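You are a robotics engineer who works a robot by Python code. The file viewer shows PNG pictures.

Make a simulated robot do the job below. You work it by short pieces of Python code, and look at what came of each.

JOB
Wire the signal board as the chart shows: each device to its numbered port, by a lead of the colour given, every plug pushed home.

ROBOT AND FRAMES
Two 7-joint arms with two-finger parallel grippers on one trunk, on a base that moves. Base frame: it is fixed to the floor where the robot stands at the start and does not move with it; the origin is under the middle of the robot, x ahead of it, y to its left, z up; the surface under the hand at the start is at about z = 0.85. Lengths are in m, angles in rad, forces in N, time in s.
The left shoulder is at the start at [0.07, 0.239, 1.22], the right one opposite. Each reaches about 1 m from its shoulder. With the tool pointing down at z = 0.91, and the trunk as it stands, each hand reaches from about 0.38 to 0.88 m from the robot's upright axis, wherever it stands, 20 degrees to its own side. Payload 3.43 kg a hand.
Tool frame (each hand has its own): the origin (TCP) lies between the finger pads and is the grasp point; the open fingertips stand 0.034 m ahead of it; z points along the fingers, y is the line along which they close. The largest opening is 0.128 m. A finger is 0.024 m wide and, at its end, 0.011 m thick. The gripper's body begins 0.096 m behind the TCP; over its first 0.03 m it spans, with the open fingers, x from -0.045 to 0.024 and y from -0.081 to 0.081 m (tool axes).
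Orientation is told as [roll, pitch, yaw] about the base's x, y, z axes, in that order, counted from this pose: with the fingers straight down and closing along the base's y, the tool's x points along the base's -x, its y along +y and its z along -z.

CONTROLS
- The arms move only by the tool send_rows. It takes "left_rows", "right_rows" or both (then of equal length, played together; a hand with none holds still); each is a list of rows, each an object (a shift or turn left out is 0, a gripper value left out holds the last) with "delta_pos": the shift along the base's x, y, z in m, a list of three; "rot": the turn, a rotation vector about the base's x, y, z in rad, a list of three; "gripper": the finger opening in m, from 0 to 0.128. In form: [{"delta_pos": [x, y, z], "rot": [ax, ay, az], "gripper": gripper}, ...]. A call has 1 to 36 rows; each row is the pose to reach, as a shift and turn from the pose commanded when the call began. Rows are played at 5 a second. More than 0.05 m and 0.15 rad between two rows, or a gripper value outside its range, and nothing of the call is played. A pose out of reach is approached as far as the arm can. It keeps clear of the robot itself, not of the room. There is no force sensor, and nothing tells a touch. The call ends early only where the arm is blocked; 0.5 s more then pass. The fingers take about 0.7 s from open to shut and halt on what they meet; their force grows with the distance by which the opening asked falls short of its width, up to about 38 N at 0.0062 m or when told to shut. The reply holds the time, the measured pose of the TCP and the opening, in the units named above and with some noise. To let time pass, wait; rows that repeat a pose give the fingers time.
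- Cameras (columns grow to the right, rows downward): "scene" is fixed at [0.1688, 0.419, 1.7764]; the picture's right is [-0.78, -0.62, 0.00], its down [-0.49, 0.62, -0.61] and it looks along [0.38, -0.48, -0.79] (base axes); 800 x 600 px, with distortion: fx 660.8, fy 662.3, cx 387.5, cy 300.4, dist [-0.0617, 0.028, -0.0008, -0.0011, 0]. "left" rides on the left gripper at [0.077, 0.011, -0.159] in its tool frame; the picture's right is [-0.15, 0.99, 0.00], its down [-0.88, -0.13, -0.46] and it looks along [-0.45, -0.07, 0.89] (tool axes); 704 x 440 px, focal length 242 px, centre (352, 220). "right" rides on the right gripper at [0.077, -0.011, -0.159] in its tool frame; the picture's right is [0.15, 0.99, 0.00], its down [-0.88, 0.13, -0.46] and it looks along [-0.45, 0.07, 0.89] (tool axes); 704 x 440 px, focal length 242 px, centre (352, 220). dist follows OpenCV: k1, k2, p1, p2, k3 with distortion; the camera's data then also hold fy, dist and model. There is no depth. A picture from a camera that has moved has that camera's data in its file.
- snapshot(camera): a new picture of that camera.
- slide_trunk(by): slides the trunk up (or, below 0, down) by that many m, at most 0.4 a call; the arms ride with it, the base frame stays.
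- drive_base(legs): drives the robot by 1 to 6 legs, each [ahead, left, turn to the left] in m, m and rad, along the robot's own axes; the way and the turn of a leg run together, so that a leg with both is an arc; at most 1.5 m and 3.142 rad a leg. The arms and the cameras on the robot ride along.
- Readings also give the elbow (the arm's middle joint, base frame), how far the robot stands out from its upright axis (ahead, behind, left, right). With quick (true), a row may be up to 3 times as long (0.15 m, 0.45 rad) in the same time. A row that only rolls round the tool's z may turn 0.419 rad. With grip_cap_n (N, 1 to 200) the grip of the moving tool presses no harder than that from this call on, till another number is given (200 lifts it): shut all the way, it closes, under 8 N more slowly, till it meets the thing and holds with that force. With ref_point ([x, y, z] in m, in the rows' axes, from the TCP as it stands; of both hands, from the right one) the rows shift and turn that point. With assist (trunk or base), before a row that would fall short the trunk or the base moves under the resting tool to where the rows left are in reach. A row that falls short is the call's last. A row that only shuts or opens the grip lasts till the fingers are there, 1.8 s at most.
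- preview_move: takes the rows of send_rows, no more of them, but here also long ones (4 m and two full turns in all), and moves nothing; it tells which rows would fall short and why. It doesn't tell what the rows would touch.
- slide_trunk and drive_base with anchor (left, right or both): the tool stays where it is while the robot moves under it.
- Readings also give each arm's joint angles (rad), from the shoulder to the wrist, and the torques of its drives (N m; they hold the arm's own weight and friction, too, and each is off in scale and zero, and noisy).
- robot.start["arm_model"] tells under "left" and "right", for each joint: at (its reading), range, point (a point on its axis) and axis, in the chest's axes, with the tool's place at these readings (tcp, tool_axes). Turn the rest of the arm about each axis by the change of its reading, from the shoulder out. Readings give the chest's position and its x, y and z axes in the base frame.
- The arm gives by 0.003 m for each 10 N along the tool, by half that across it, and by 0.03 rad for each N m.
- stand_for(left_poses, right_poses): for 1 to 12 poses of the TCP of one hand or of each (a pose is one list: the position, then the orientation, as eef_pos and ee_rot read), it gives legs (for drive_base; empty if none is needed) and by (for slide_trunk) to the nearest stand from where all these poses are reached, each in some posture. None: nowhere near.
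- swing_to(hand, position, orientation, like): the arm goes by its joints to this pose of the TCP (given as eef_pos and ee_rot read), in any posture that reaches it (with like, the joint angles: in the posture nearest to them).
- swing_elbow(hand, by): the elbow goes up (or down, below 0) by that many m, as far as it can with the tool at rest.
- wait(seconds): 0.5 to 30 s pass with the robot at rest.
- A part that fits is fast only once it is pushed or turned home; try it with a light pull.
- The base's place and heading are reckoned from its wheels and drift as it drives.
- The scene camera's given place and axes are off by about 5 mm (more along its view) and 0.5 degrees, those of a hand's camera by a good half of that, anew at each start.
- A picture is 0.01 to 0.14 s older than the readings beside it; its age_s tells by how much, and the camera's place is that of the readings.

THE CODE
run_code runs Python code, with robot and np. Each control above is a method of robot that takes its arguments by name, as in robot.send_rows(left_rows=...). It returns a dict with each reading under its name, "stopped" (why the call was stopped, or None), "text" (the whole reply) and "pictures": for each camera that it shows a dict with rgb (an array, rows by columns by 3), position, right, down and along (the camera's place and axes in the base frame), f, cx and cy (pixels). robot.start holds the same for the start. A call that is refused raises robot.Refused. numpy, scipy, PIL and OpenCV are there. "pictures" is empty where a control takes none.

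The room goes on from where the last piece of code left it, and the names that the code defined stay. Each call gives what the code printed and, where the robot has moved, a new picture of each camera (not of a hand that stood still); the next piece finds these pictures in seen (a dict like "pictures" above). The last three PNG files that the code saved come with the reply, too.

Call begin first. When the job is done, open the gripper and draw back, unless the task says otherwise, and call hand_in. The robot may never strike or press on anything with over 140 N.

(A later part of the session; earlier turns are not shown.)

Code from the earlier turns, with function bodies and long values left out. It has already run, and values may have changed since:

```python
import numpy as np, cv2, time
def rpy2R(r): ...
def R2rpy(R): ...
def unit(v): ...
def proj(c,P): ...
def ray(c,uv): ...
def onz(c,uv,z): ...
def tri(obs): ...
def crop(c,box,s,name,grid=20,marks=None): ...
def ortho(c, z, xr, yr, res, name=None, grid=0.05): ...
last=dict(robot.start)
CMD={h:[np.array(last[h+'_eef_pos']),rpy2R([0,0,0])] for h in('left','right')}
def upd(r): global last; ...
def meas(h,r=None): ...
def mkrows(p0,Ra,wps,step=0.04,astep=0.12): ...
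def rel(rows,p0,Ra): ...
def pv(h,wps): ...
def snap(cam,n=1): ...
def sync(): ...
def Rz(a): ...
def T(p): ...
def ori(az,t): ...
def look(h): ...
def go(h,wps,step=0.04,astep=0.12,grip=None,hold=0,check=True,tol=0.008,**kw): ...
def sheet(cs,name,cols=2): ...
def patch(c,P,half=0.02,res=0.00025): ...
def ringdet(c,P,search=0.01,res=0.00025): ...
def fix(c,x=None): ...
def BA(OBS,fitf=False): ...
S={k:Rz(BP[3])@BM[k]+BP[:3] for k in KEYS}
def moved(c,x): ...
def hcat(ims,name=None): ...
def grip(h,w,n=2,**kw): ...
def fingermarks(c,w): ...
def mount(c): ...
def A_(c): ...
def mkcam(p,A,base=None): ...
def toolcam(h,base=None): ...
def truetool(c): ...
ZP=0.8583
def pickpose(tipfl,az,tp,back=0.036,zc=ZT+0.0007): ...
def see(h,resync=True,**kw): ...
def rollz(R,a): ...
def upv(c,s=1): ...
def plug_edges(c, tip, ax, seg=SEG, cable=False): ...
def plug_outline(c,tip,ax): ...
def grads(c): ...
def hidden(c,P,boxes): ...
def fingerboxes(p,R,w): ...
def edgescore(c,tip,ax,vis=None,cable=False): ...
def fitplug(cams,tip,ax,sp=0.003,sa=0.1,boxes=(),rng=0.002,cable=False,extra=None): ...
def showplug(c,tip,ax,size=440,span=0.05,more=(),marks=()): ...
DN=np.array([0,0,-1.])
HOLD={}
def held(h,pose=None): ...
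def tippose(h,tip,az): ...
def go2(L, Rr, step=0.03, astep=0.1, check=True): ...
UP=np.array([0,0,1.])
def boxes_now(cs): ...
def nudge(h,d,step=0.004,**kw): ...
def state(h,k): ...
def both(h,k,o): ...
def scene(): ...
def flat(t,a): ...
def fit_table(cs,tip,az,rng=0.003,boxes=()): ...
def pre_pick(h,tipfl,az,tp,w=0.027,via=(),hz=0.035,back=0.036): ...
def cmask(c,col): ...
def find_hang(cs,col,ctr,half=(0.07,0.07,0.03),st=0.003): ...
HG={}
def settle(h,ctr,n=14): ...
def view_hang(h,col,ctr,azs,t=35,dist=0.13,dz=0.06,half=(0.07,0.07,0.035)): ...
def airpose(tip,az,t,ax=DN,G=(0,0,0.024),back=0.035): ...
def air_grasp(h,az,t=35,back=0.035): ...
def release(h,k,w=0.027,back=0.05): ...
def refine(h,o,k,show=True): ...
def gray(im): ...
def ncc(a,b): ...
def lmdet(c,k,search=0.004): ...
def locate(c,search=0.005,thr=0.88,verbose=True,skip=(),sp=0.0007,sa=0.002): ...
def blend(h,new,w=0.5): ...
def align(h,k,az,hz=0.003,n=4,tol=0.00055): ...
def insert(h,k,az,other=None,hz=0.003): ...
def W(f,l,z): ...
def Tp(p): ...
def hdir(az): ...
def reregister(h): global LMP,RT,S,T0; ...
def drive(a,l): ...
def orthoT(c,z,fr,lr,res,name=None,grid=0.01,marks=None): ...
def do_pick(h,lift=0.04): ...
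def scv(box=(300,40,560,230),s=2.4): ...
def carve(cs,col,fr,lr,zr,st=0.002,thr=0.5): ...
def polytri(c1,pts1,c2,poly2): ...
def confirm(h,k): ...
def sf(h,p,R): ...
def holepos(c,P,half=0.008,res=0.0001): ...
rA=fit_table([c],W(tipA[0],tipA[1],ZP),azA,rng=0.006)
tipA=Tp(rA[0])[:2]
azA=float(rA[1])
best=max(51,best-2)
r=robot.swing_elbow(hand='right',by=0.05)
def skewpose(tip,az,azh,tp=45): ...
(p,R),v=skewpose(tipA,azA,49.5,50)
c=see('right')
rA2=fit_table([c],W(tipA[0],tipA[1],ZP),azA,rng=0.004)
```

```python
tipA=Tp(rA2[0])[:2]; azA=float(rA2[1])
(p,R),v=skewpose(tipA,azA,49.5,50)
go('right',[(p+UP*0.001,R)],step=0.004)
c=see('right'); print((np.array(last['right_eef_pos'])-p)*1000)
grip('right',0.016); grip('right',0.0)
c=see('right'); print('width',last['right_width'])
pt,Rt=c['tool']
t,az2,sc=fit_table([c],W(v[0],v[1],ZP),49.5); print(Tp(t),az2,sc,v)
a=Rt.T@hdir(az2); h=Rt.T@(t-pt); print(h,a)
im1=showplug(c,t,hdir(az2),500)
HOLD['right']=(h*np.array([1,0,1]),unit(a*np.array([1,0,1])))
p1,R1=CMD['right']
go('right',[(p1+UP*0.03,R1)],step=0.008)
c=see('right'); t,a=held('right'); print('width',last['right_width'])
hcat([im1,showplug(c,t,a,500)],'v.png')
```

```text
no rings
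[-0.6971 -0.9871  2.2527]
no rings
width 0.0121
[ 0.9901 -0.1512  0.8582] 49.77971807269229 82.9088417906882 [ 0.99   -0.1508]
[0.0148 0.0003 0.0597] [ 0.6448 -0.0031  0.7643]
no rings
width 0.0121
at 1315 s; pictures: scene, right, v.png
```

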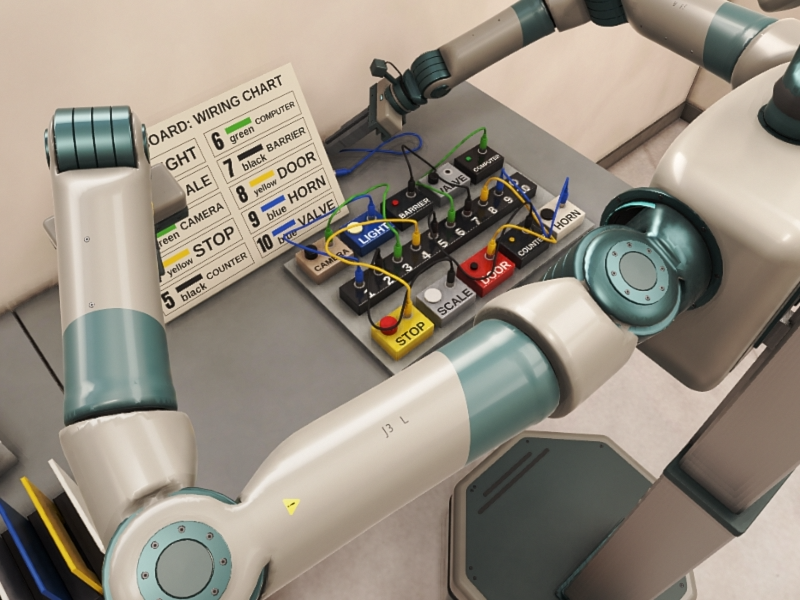

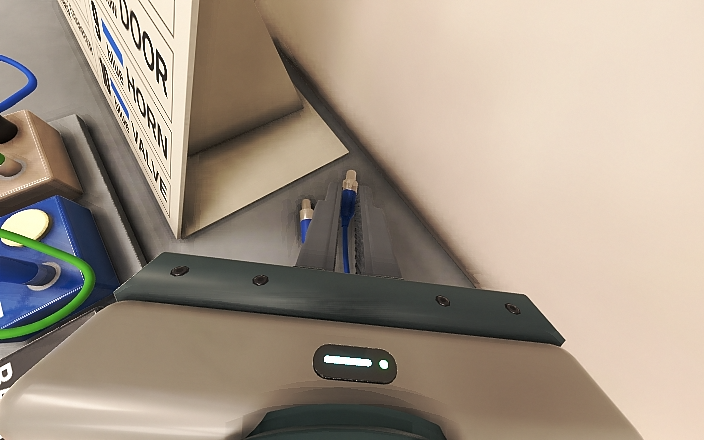

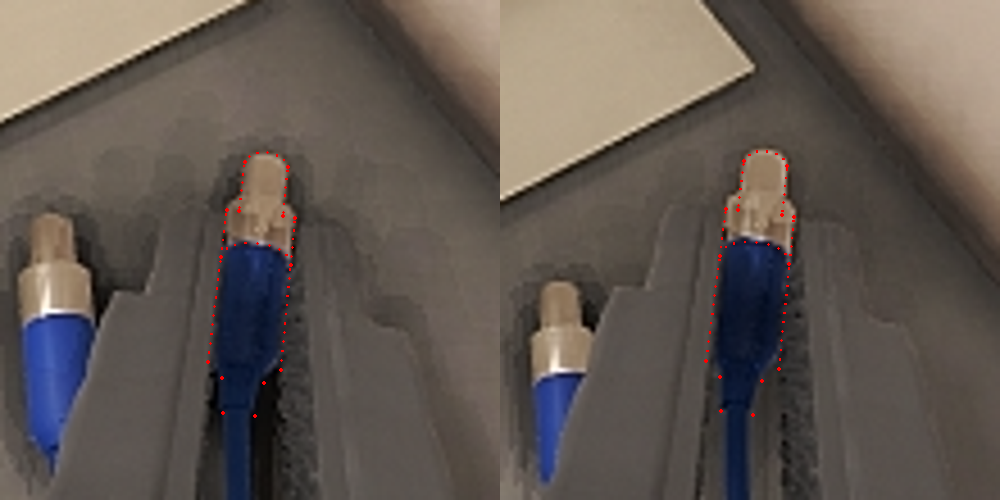

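```python
go('right',[(W(0.945,-0.23,0.99),ori(222,-48)),(W(0.93,-0.29,1.09),ori(195,-38))],step=0.015)
c1=scene(); i1=scv((300,0,560,220),2.5)
go('right',[(W(0.93,-0.32,1.18),ori(160,-22))],step=0.015)
c1=scene(); i2=scv((300,0,560,220),2.5)
print(last['right_joint angles'],Tp(np.array(last['right_elbow'])))
hcat([i1,i2],'v.png')
```

```text
[1.885, 0.328, -1.806, 1.354, 1.51, -1.419, -1.772] [ 0.6292 -0.5553  1.409 ]
at 1322 s; pictures: scene, right, v.png
```

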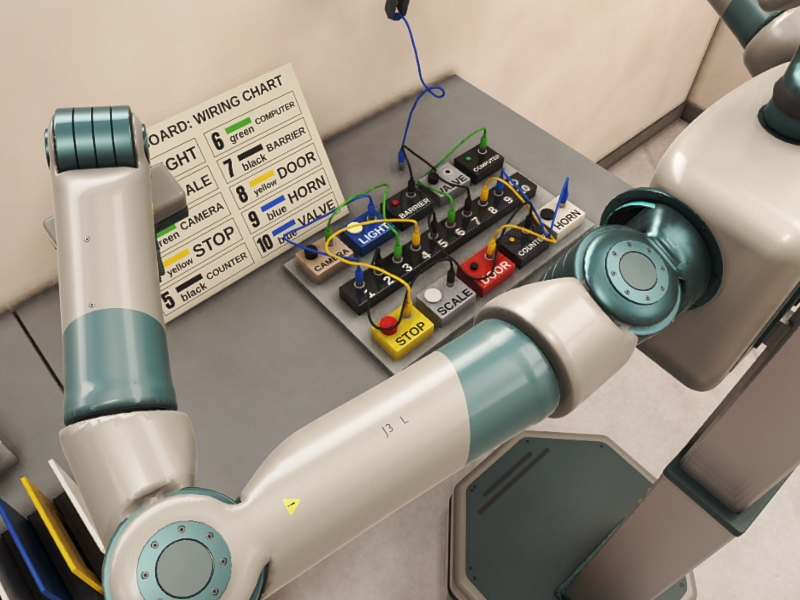

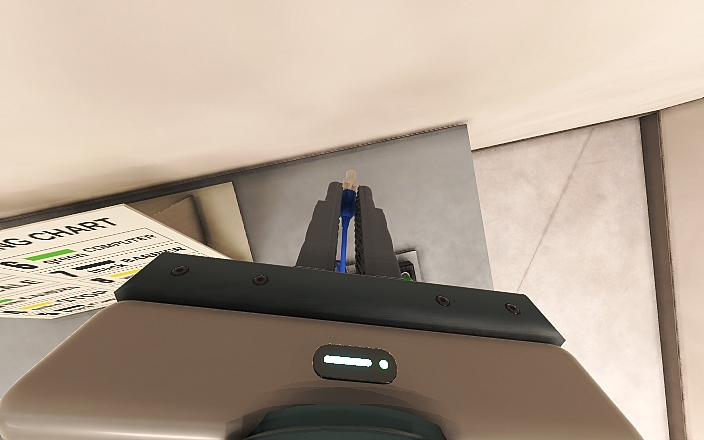

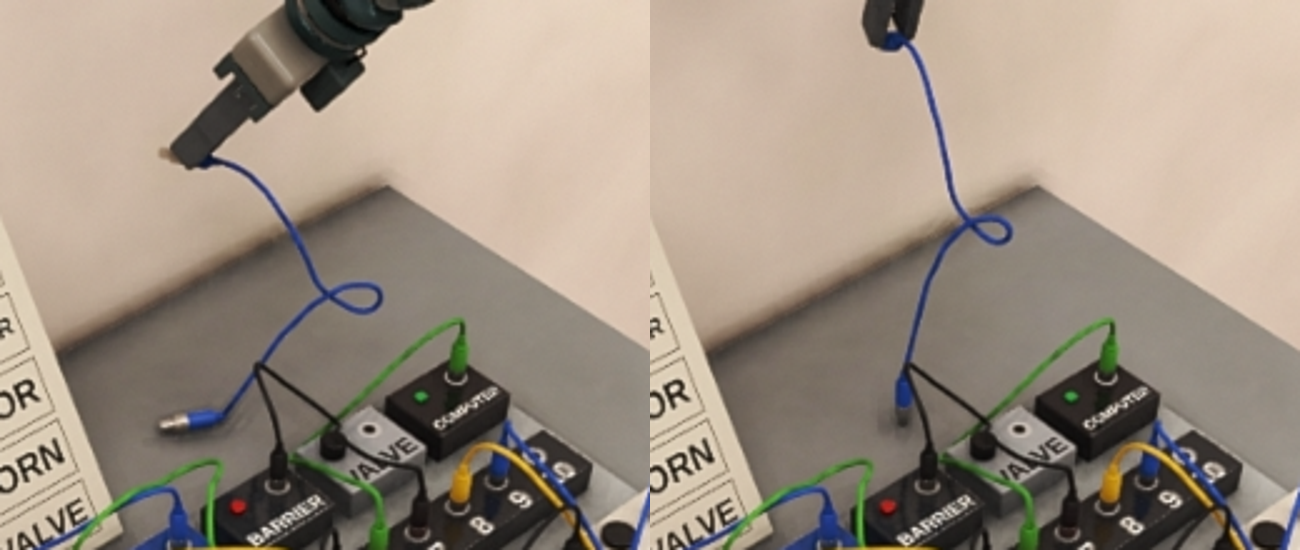

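```python
go('right',[(W(0.94,-0.40,1.23),ori(135,-10)),(W(0.92,-0.46,1.31),ori(110,12))],step=0.012)
robot.wait(seconds=1.5)
c1=scene(); i1=scv((340,0,600,220),2.5)
go('right',[(W(0.88,-0.47,1.39),ori(92,30)),(W(0.82,-0.46,1.46),ori(80,42))],step=0.012)
robot.wait(seconds=1.5)
c1=scene(); i2=scv((340,0,600,220),2.5)
hcat([i1,i2],'v.png')
```

```text
at 1338 s; pictures: scene, right, v.png
```

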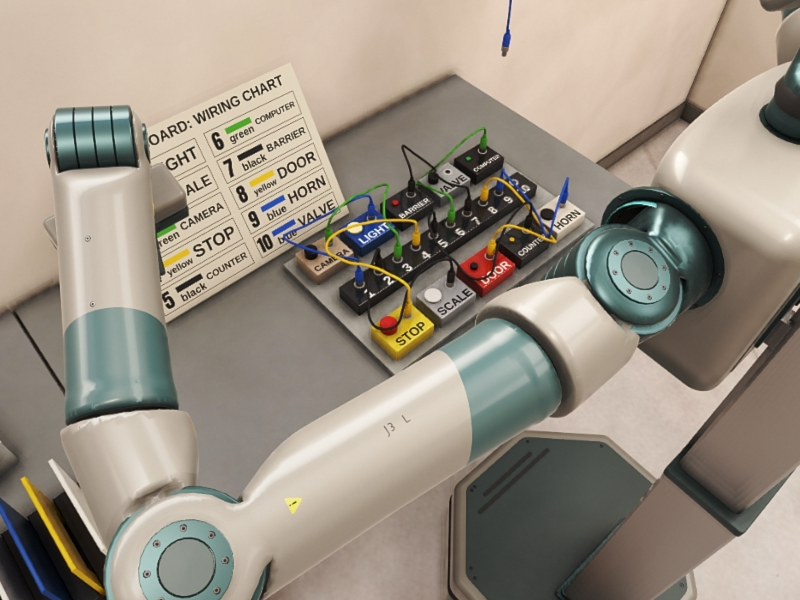

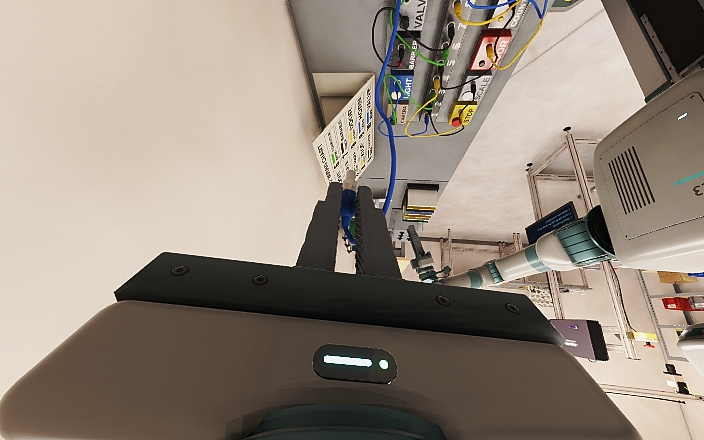

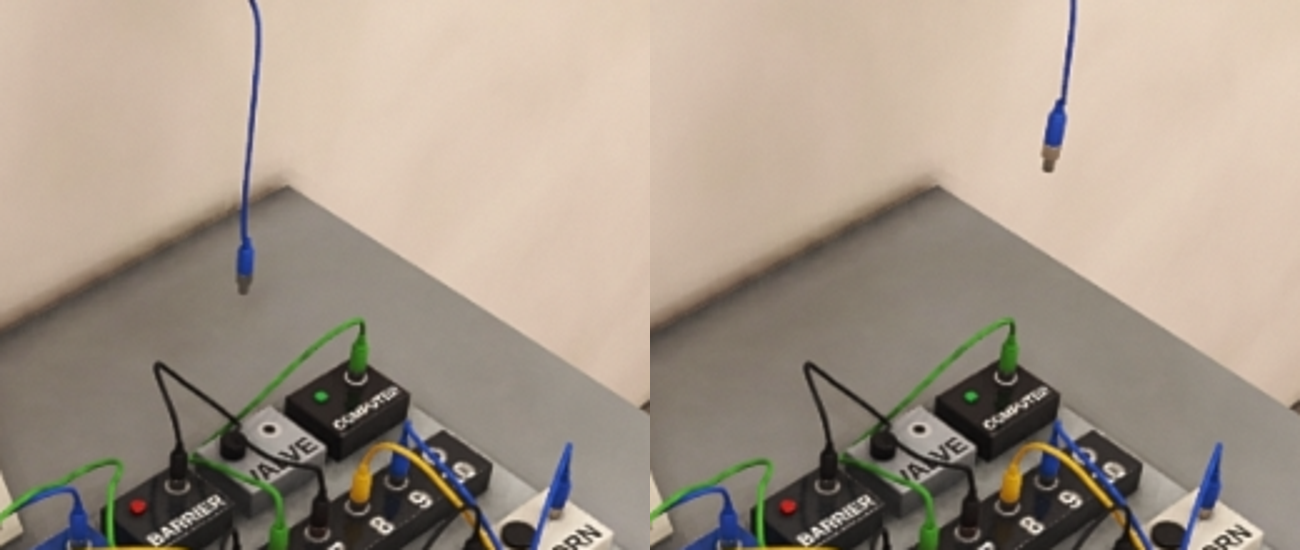

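```python
drive(-0.16,0.0)
go('left',[(W(0.52,0.05,1.22),ori(-20,30)),(W(0.58,-0.22,1.13),ori(-25,30))])
r=reregister('left')
print(Tp(CMD['right'][0]))
go('left',[(W(0.54,-0.18,1.17),ori(-30,33))])
go('right',[(W(0.665,-0.41,1.46),ori(76,42))],step=0.01)
robot.wait(seconds=2)
r=view_hang('left','blue',W(0.65,-0.36,1.08),(-45,-5),half=(.07,.07,.04))
hcat(r if isinstance(r,list) else [r],'v.png')
```

```text
base [-0.0358, -0.2067, -0.187] [ 0.0006 -0.2107 -0.    ] chest z 1.2902
reregister 9 marks [-1.2  0.7  0.3 -0.7 -0.2 -0.   0.   0.  -0.3] res 0.03
[ 0.6593 -0.462   1.4593]
settled after 13 122.0
settled after 4 4.9
hang [ 0.6151 -0.3991  1.0783] [-0.0126  0.0074 -0.9999] score 1.0 177.7 rings [7, 5]
at 1388 s; pictures: scene, right, left, v.png
```

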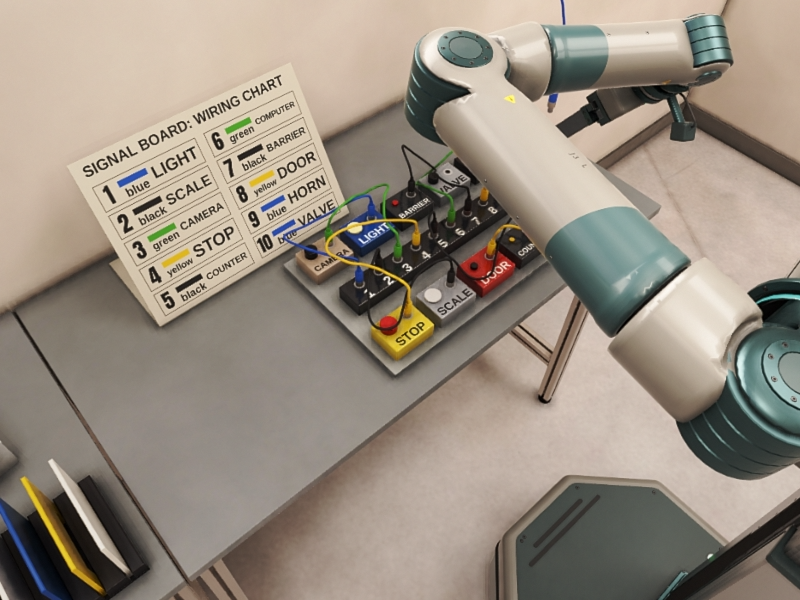

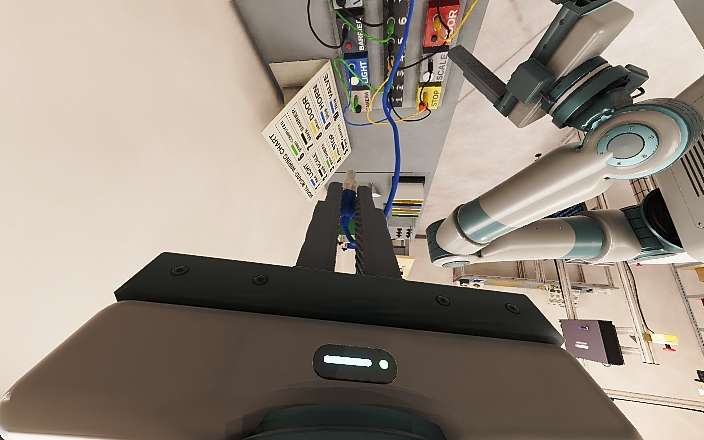

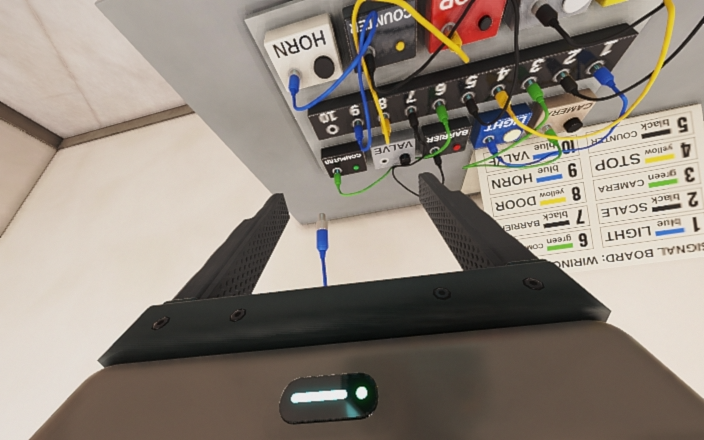

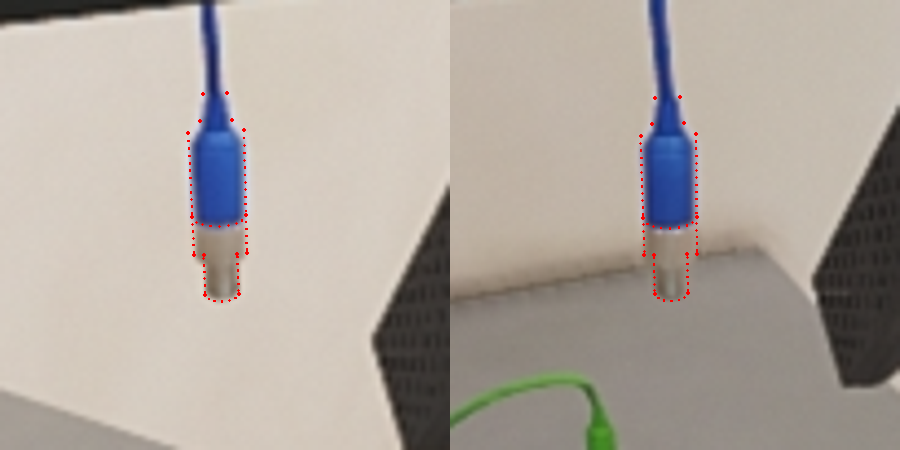

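```python
old=HG['tip'].copy()
r=view_hang('left','blue',W(0.615,-0.399,1.08),(-5,-45),half=(.04,.04,.03))
print((HG['tip']-old)*1000)
hcat(r if isinstance(r,list) else [r],'v.png')
```

```text
settled after 3 6.2
settled after 2 6.5
hang [ 0.6172 -0.3995  1.0771] [-0.0302  0.0192 -0.9994] score 0.99 184.8 rings [6, 8]
[ 2.0157 -0.7714 -1.1579]
at 1397 s; pictures: scene, left, v.png
```

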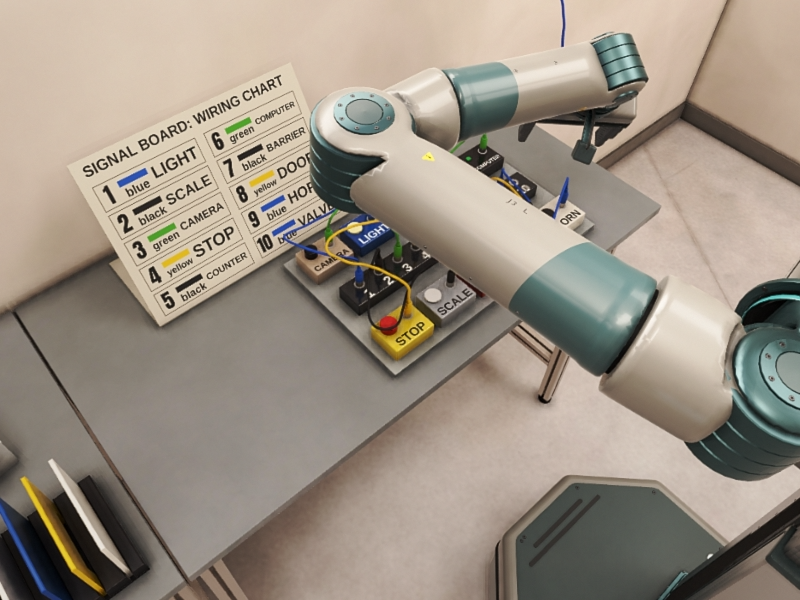

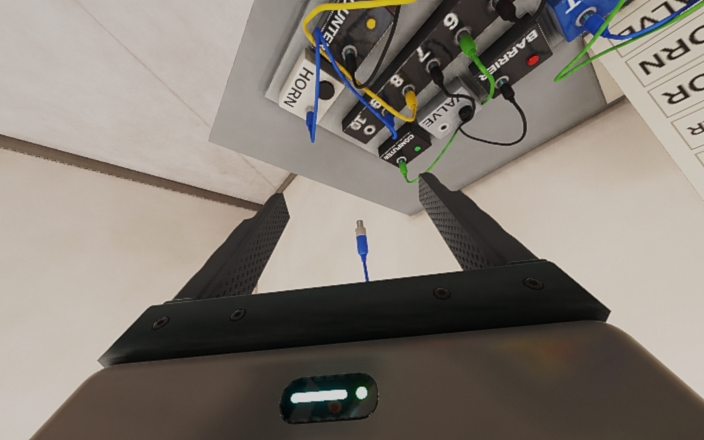

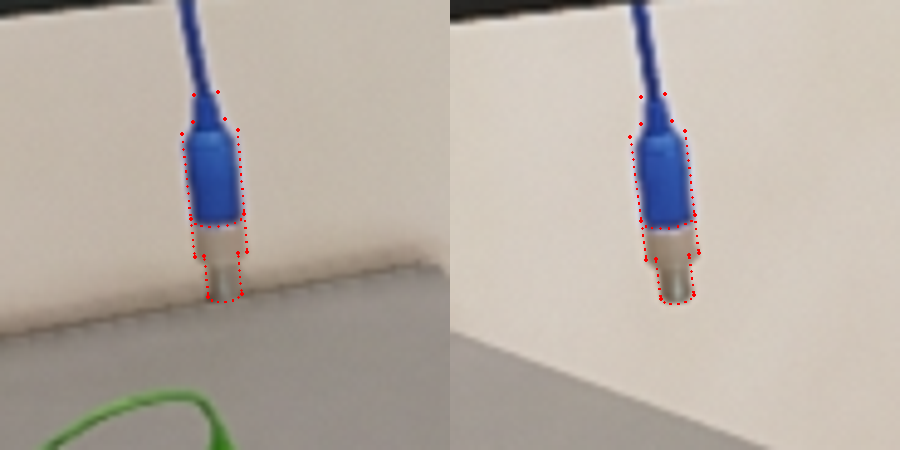

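```python
r=air_grasp('left',-15,30,back=0.039)
hcat(r if isinstance(r,list) else [r],'v.png')
for az in (-20,0,20,35):
    print(az,pv('left',[tippose('left',W(0.74,-0.32,1.03),az),tippose('left',S['VALVE']+DN*0.018,az)])[:150])
```

```text
plug [ 0.6181 -0.4001  1.0771] [-0.0167  0.0101 -0.9998] single-view shift [ 0.9041 -0.2707 -0.308 ] in tool [0.0188 0.0005 0.0583] [0.511  0.0011 0.8596]
width 0.0124
-20 every row is in reach
0 every row is in reach
20 every row is in reach
35 every row is in reach
at 1404 s; pictures: scene, left, v.png
```

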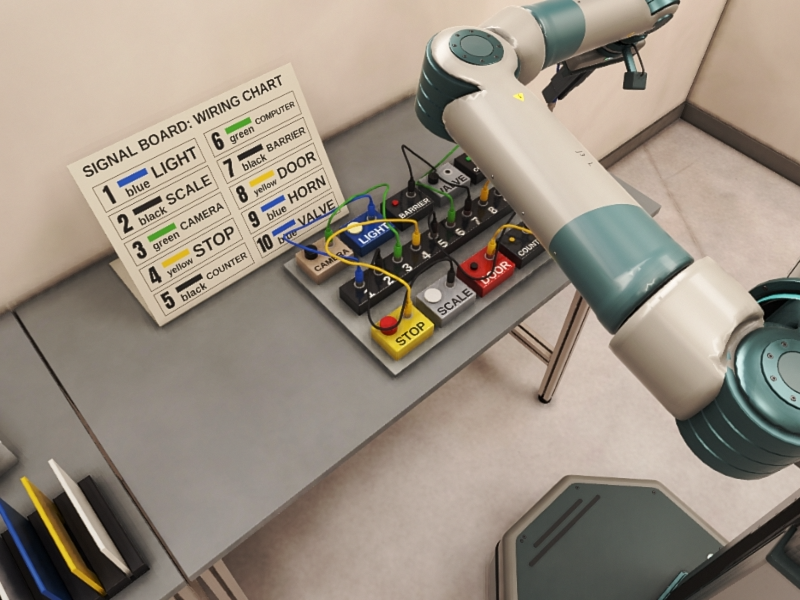

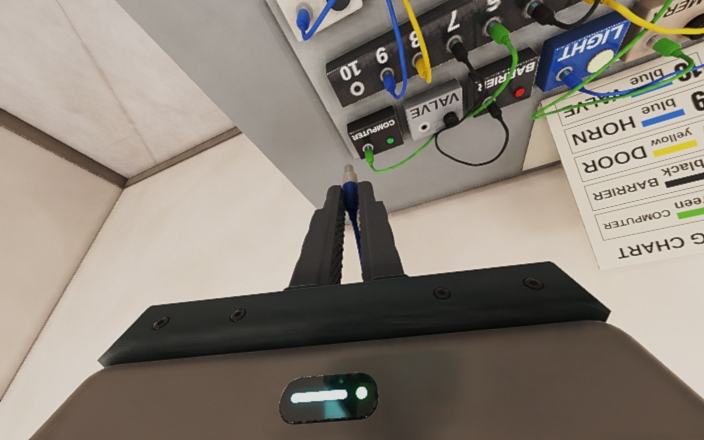

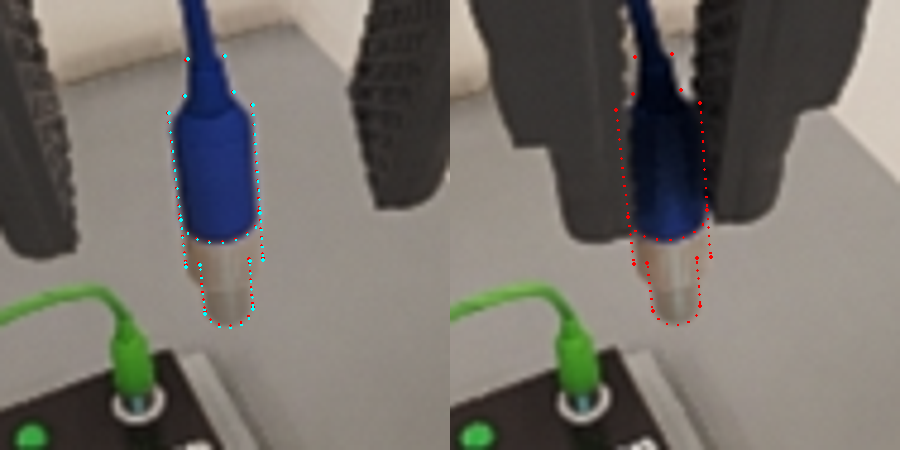

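```python
go('right',[(W(0.66,-0.47,1.38),ori(80,41))],step=0.02)
go2(tippose('left',W(0.63,-0.27,1.10),-15),tippose('right',W(0.665,-0.47,1.17),86),step=0.02)
go2(tippose('left',W(0.63,-0.22,1.09),-15),tippose('right',W(0.657,-0.405,1.0),88),step=0.02)
cl=see('left'); c=see('right'); hcat([upv(cl,1),upv(c,1)],'v.png')
```

```text
left 6 marks dx [-1.   0.3  0.1 -0.1 -0.2  0.2] res med 0.12 max 0.35
right 13 marks dx [ 3.7  0.6 -0.5 -0.2  1.2 -0.2] res med 0.78 max 1.65
at 1412 s; pictures: scene, right, left, v.png
```

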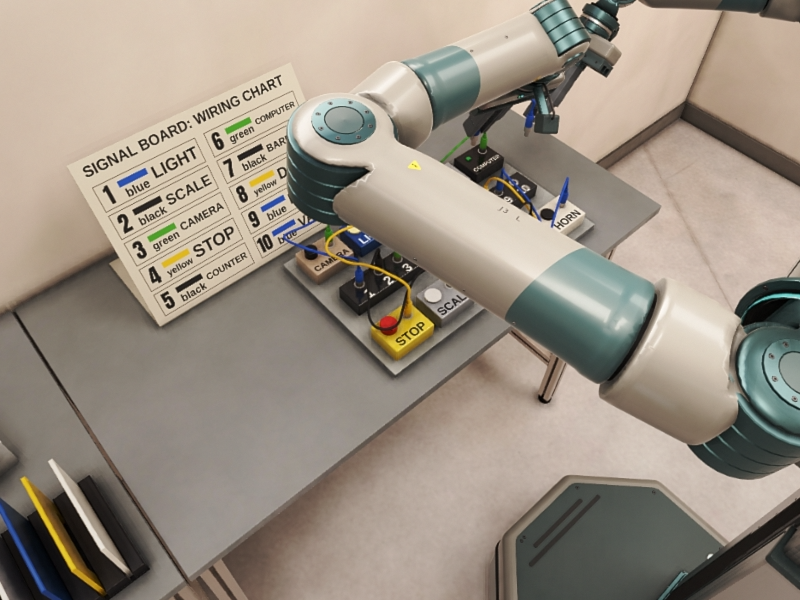

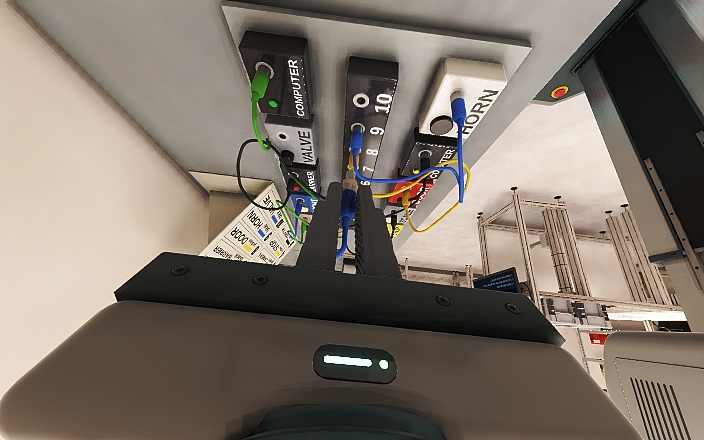

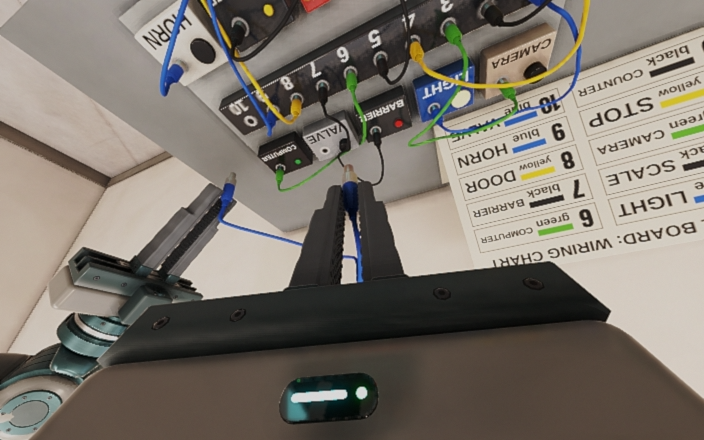

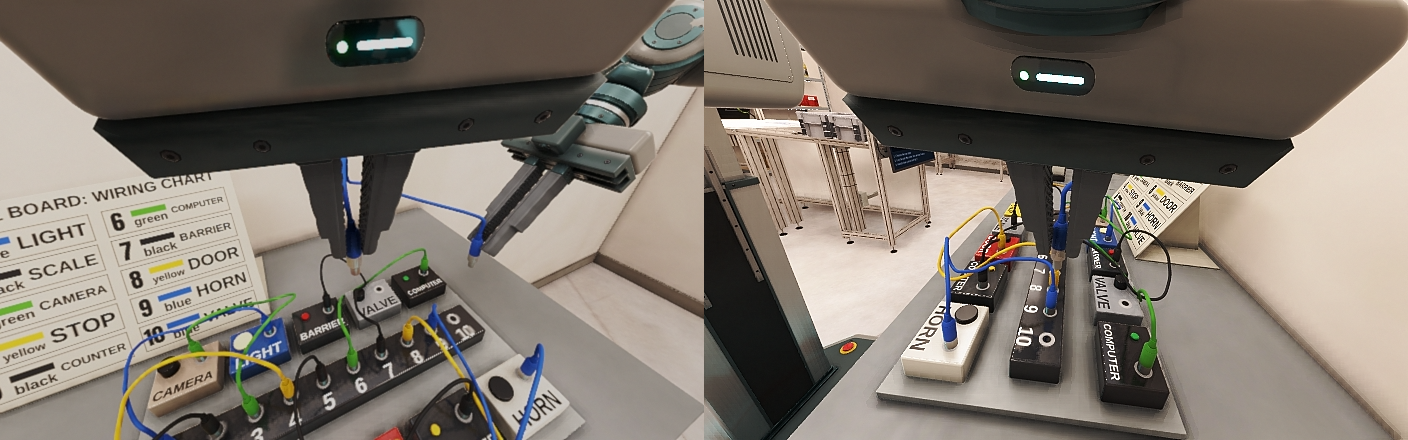

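```python
go2(tippose('left',W(0.655,-0.26,1.06),-15),tippose('right',S['10']+UP*0.025,88),step=0.015)
new,ims=refine('right','left','10')
print(new,HOLD['right'])
hcat(ims if isinstance(ims,list) else [ims],'v.png')
```

```text
refine [ 0.0144  0.6335 -0.727 ] [ 0.0026  0.0213 -0.9998] rings 11 14 hold (array([0.0148, 0.    , 0.0607]), array([ 0.6278, -0.    ,  0.7784]))
(array([0.0148, 0.    , 0.0607]), array([ 0.6278, -0.    ,  0.7784])) (array([0.0148, 0.    , 0.0597]), array([ 0.6448, -0.    ,  0.7644]))
at 1415 s; pictures: scene, right, left, v.png
```

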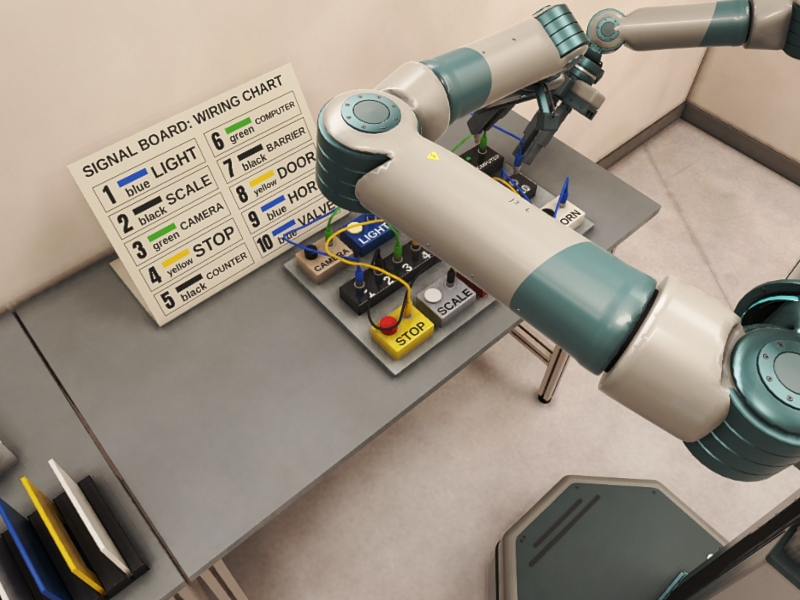

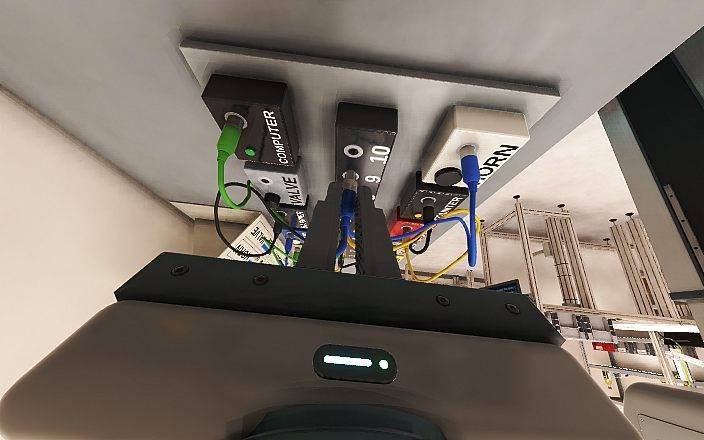

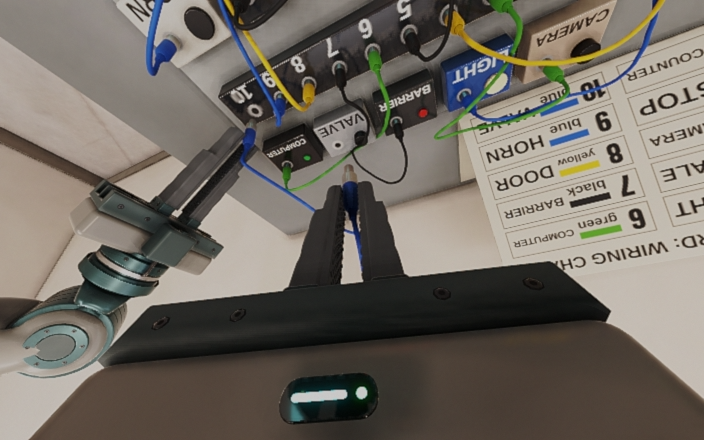

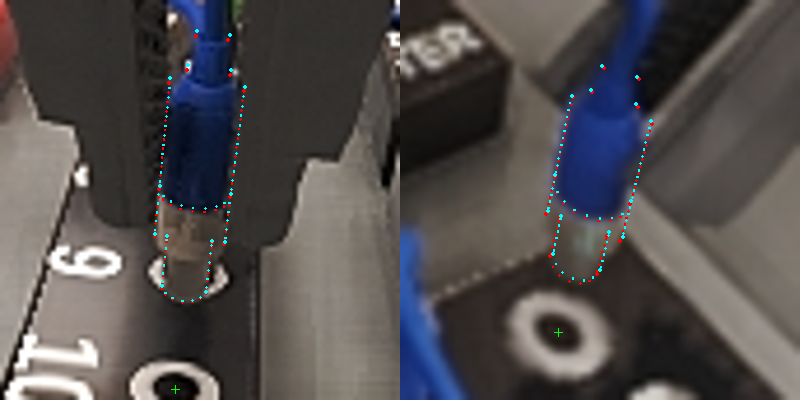

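```python
blend('right',(new[0]*np.array([1,0,1]),new[1]),0.7)
ims=insert('right','10',88)
hcat(ims,'ins.png')
cl=see('left'); t,a=held('right'); hcat([showplug(cl,S['10']+DN*0.012,DN,500)],'v.png')
```

```text
align 8 [-0.   -0.2  -0.92]
8 rings; tip [-0.22  0.32 -3.33] cmd [-0.  -0.2 -5.5] read [ 0.7 -1.6 -3.8] w 0.0121
6 rings; tip [ -0.06   0.35 -11.39] cmd [ -0.   -0.2 -16. ] read [  0.8  -2.4 -12.2] w 0.0121
6 rings; tip [  0.03   0.33 -11.41] cmd [ -0.   -0.2 -17.8] read [  0.9  -2.3 -12.1] w 0.0121
torque [18.32, 2.55, 4.91, -0.49, -1.08, -0.04, -0.13]
left 12 marks dx [-1.1  1.3 -0.4 -0.5 -0.1 -0. ] res med 0.19 max 0.69
at 1422 s; pictures: scene, right, ins.png, v.png
```

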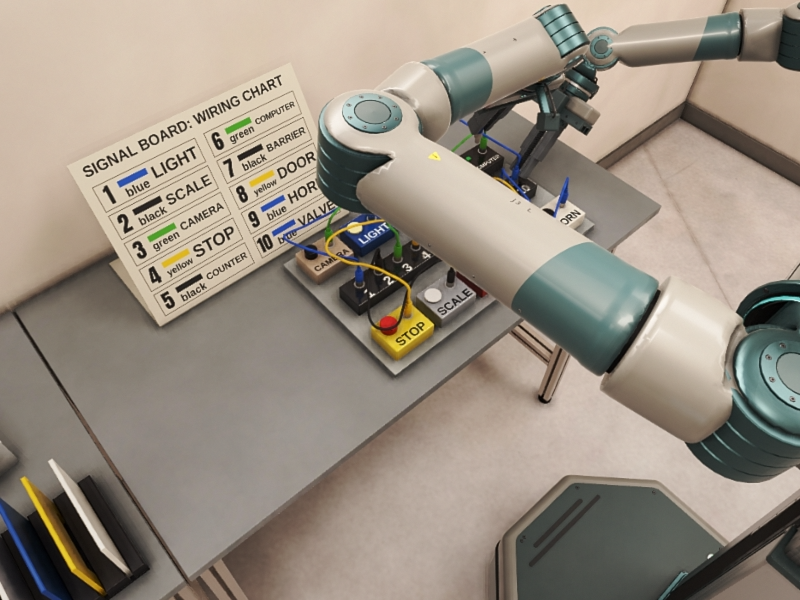

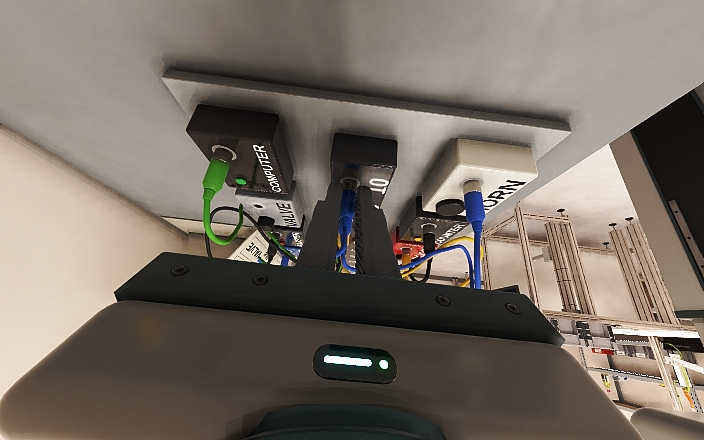

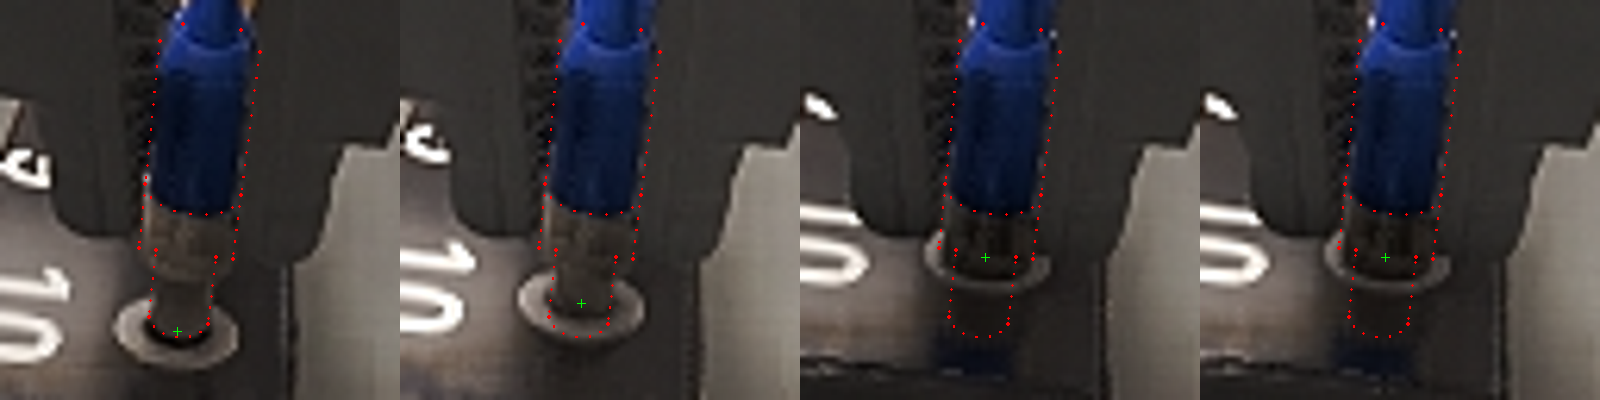

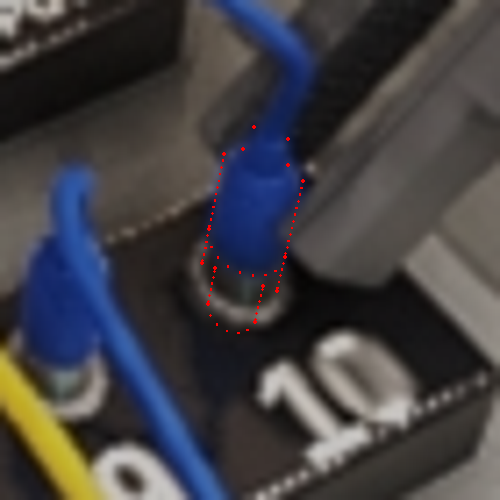

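```python
release('right','10')
go('right',[(W(0.66,-0.50,1.02),ori(88,40)),(W(0.70,-0.53,1.04),ori(78,40))],step=0.025)
grip('right',0.09)
go('left',[tippose('left',W(0.72,-0.29,1.05),-5),tippose('left',W(0.75,-0.312,1.0),5)],step=0.015)
cl=see('left'); c=see('right'); hcat([upv(cl,2)],'v.png'); hcat([upv(c,2)],'v2.png')
```

```text
10 seated depth [  0.19   0.01 -11.44]
left 11 marks dx [-0.8  0.7  0.4 -0.6  0.3  0.4] res med 0.36 max 0.95
right 4 marks dx [ 1.3  1.4  0.7 -0.3  0.9 -0. ] res med 0.51 max 1.15
at 1432 s; pictures: scene, right, left, v.png, v2.png
```

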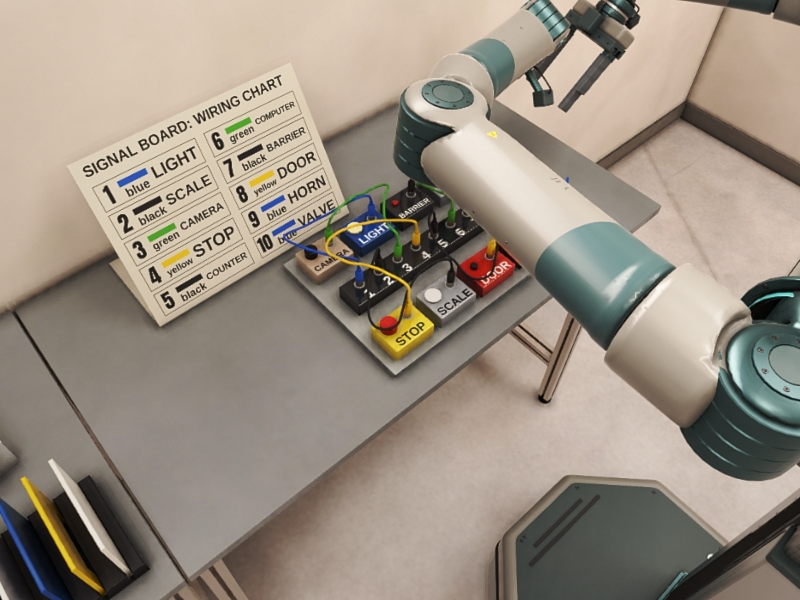

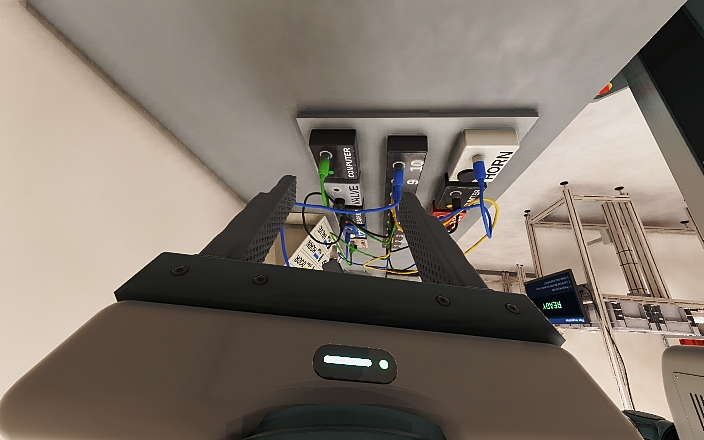

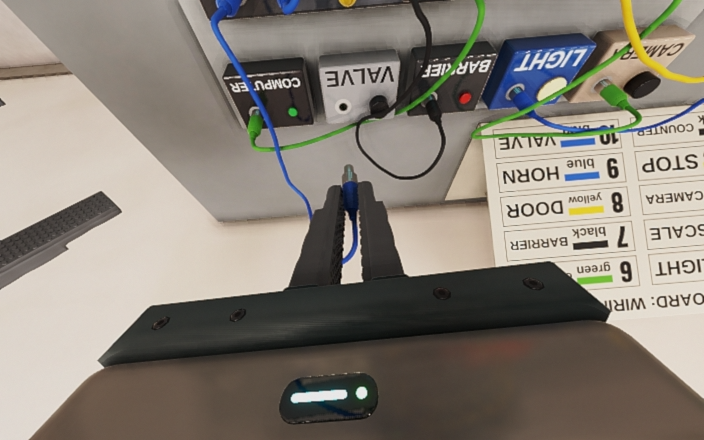

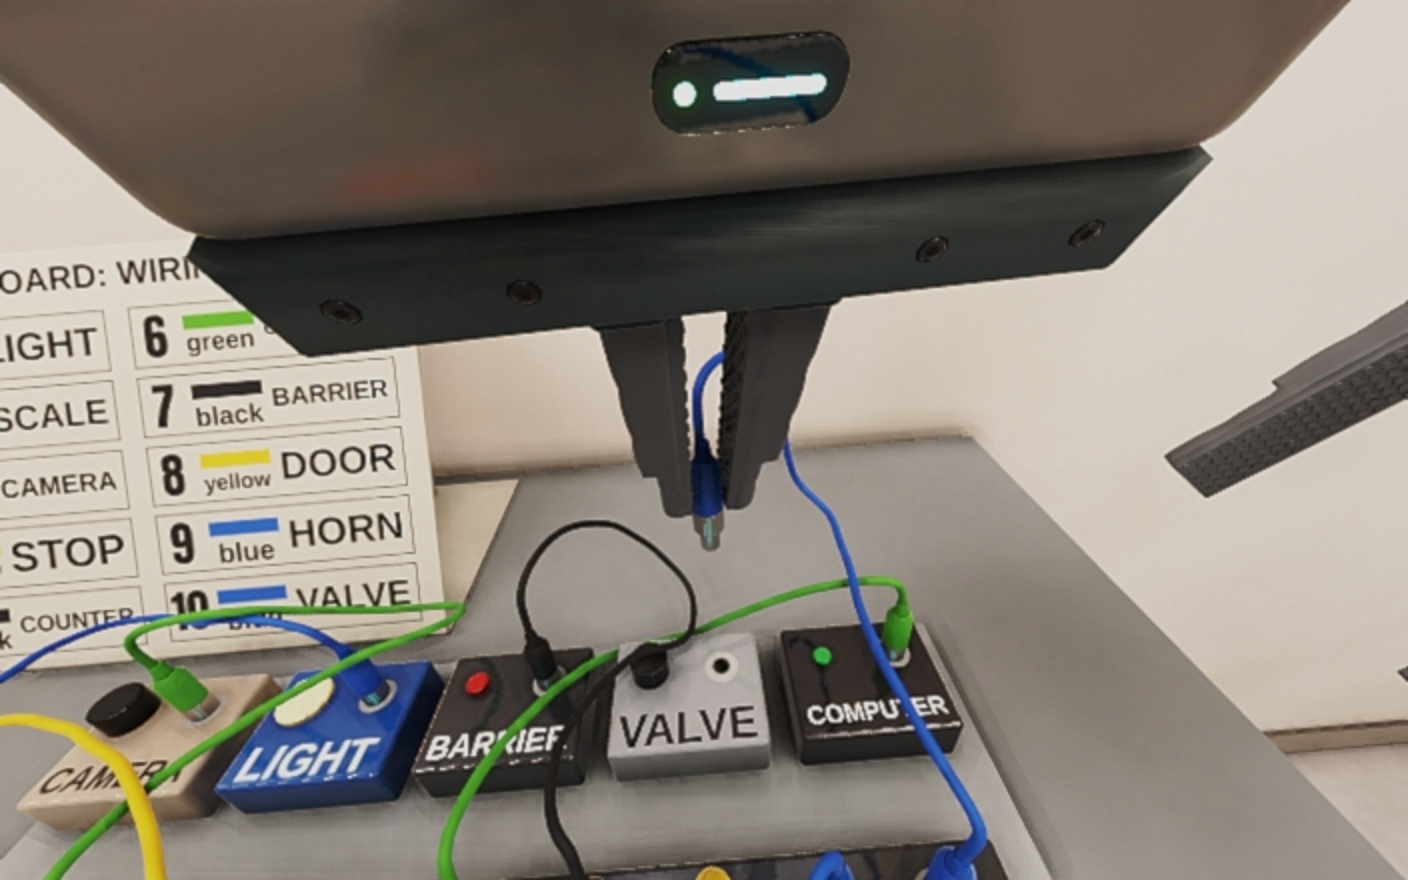

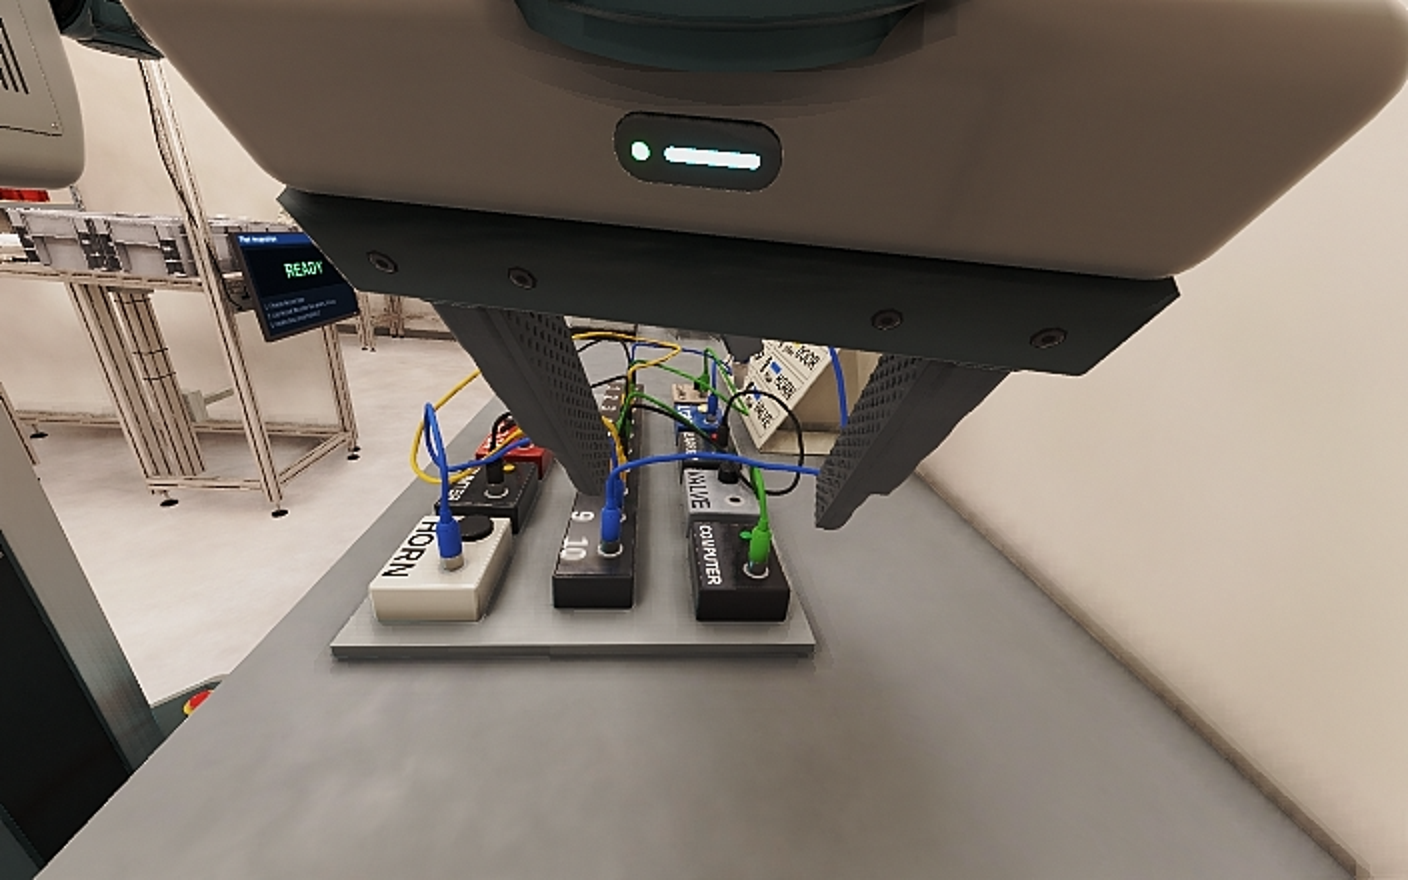

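```python
go('left',[tippose('left',W(0.752,-0.314,0.96),25),tippose('left',W(0.754,-0.313,0.914),25)],step=0.012,astep=0.06)
go('right',[(W(0.725,-0.50,1.03),ori(78,40))],step=0.025)
new,ims=refine('left','right','VALVE')
print(new,HOLD['left'])
hcat(ims if isinstance(ims,list) else [ims],'v.png')
cl=see('left'); hcat([upv(cl,2)],'v2.png')
```

```text
refine [-0.1888  0.2298 -0.1331] [ 0.0028  0.0158 -0.9999] rings 15 6 hold (array([0.019 , 0.0003, 0.0584]), array([0.5018, 0.    , 0.865 ]))
(array([0.019 , 0.0003, 0.0584]), array([0.5018, 0.    , 0.865 ])) (array([0.0188, 0.    , 0.0583]), array([0.511 , 0.    , 0.8596]))
left 15 marks dx [-1.3  0.3  0.  -0.1  1.1  0.8] res med 0.31 max 1.23
at 1437 s; pictures: scene, right, left, v.png, v2.png
```

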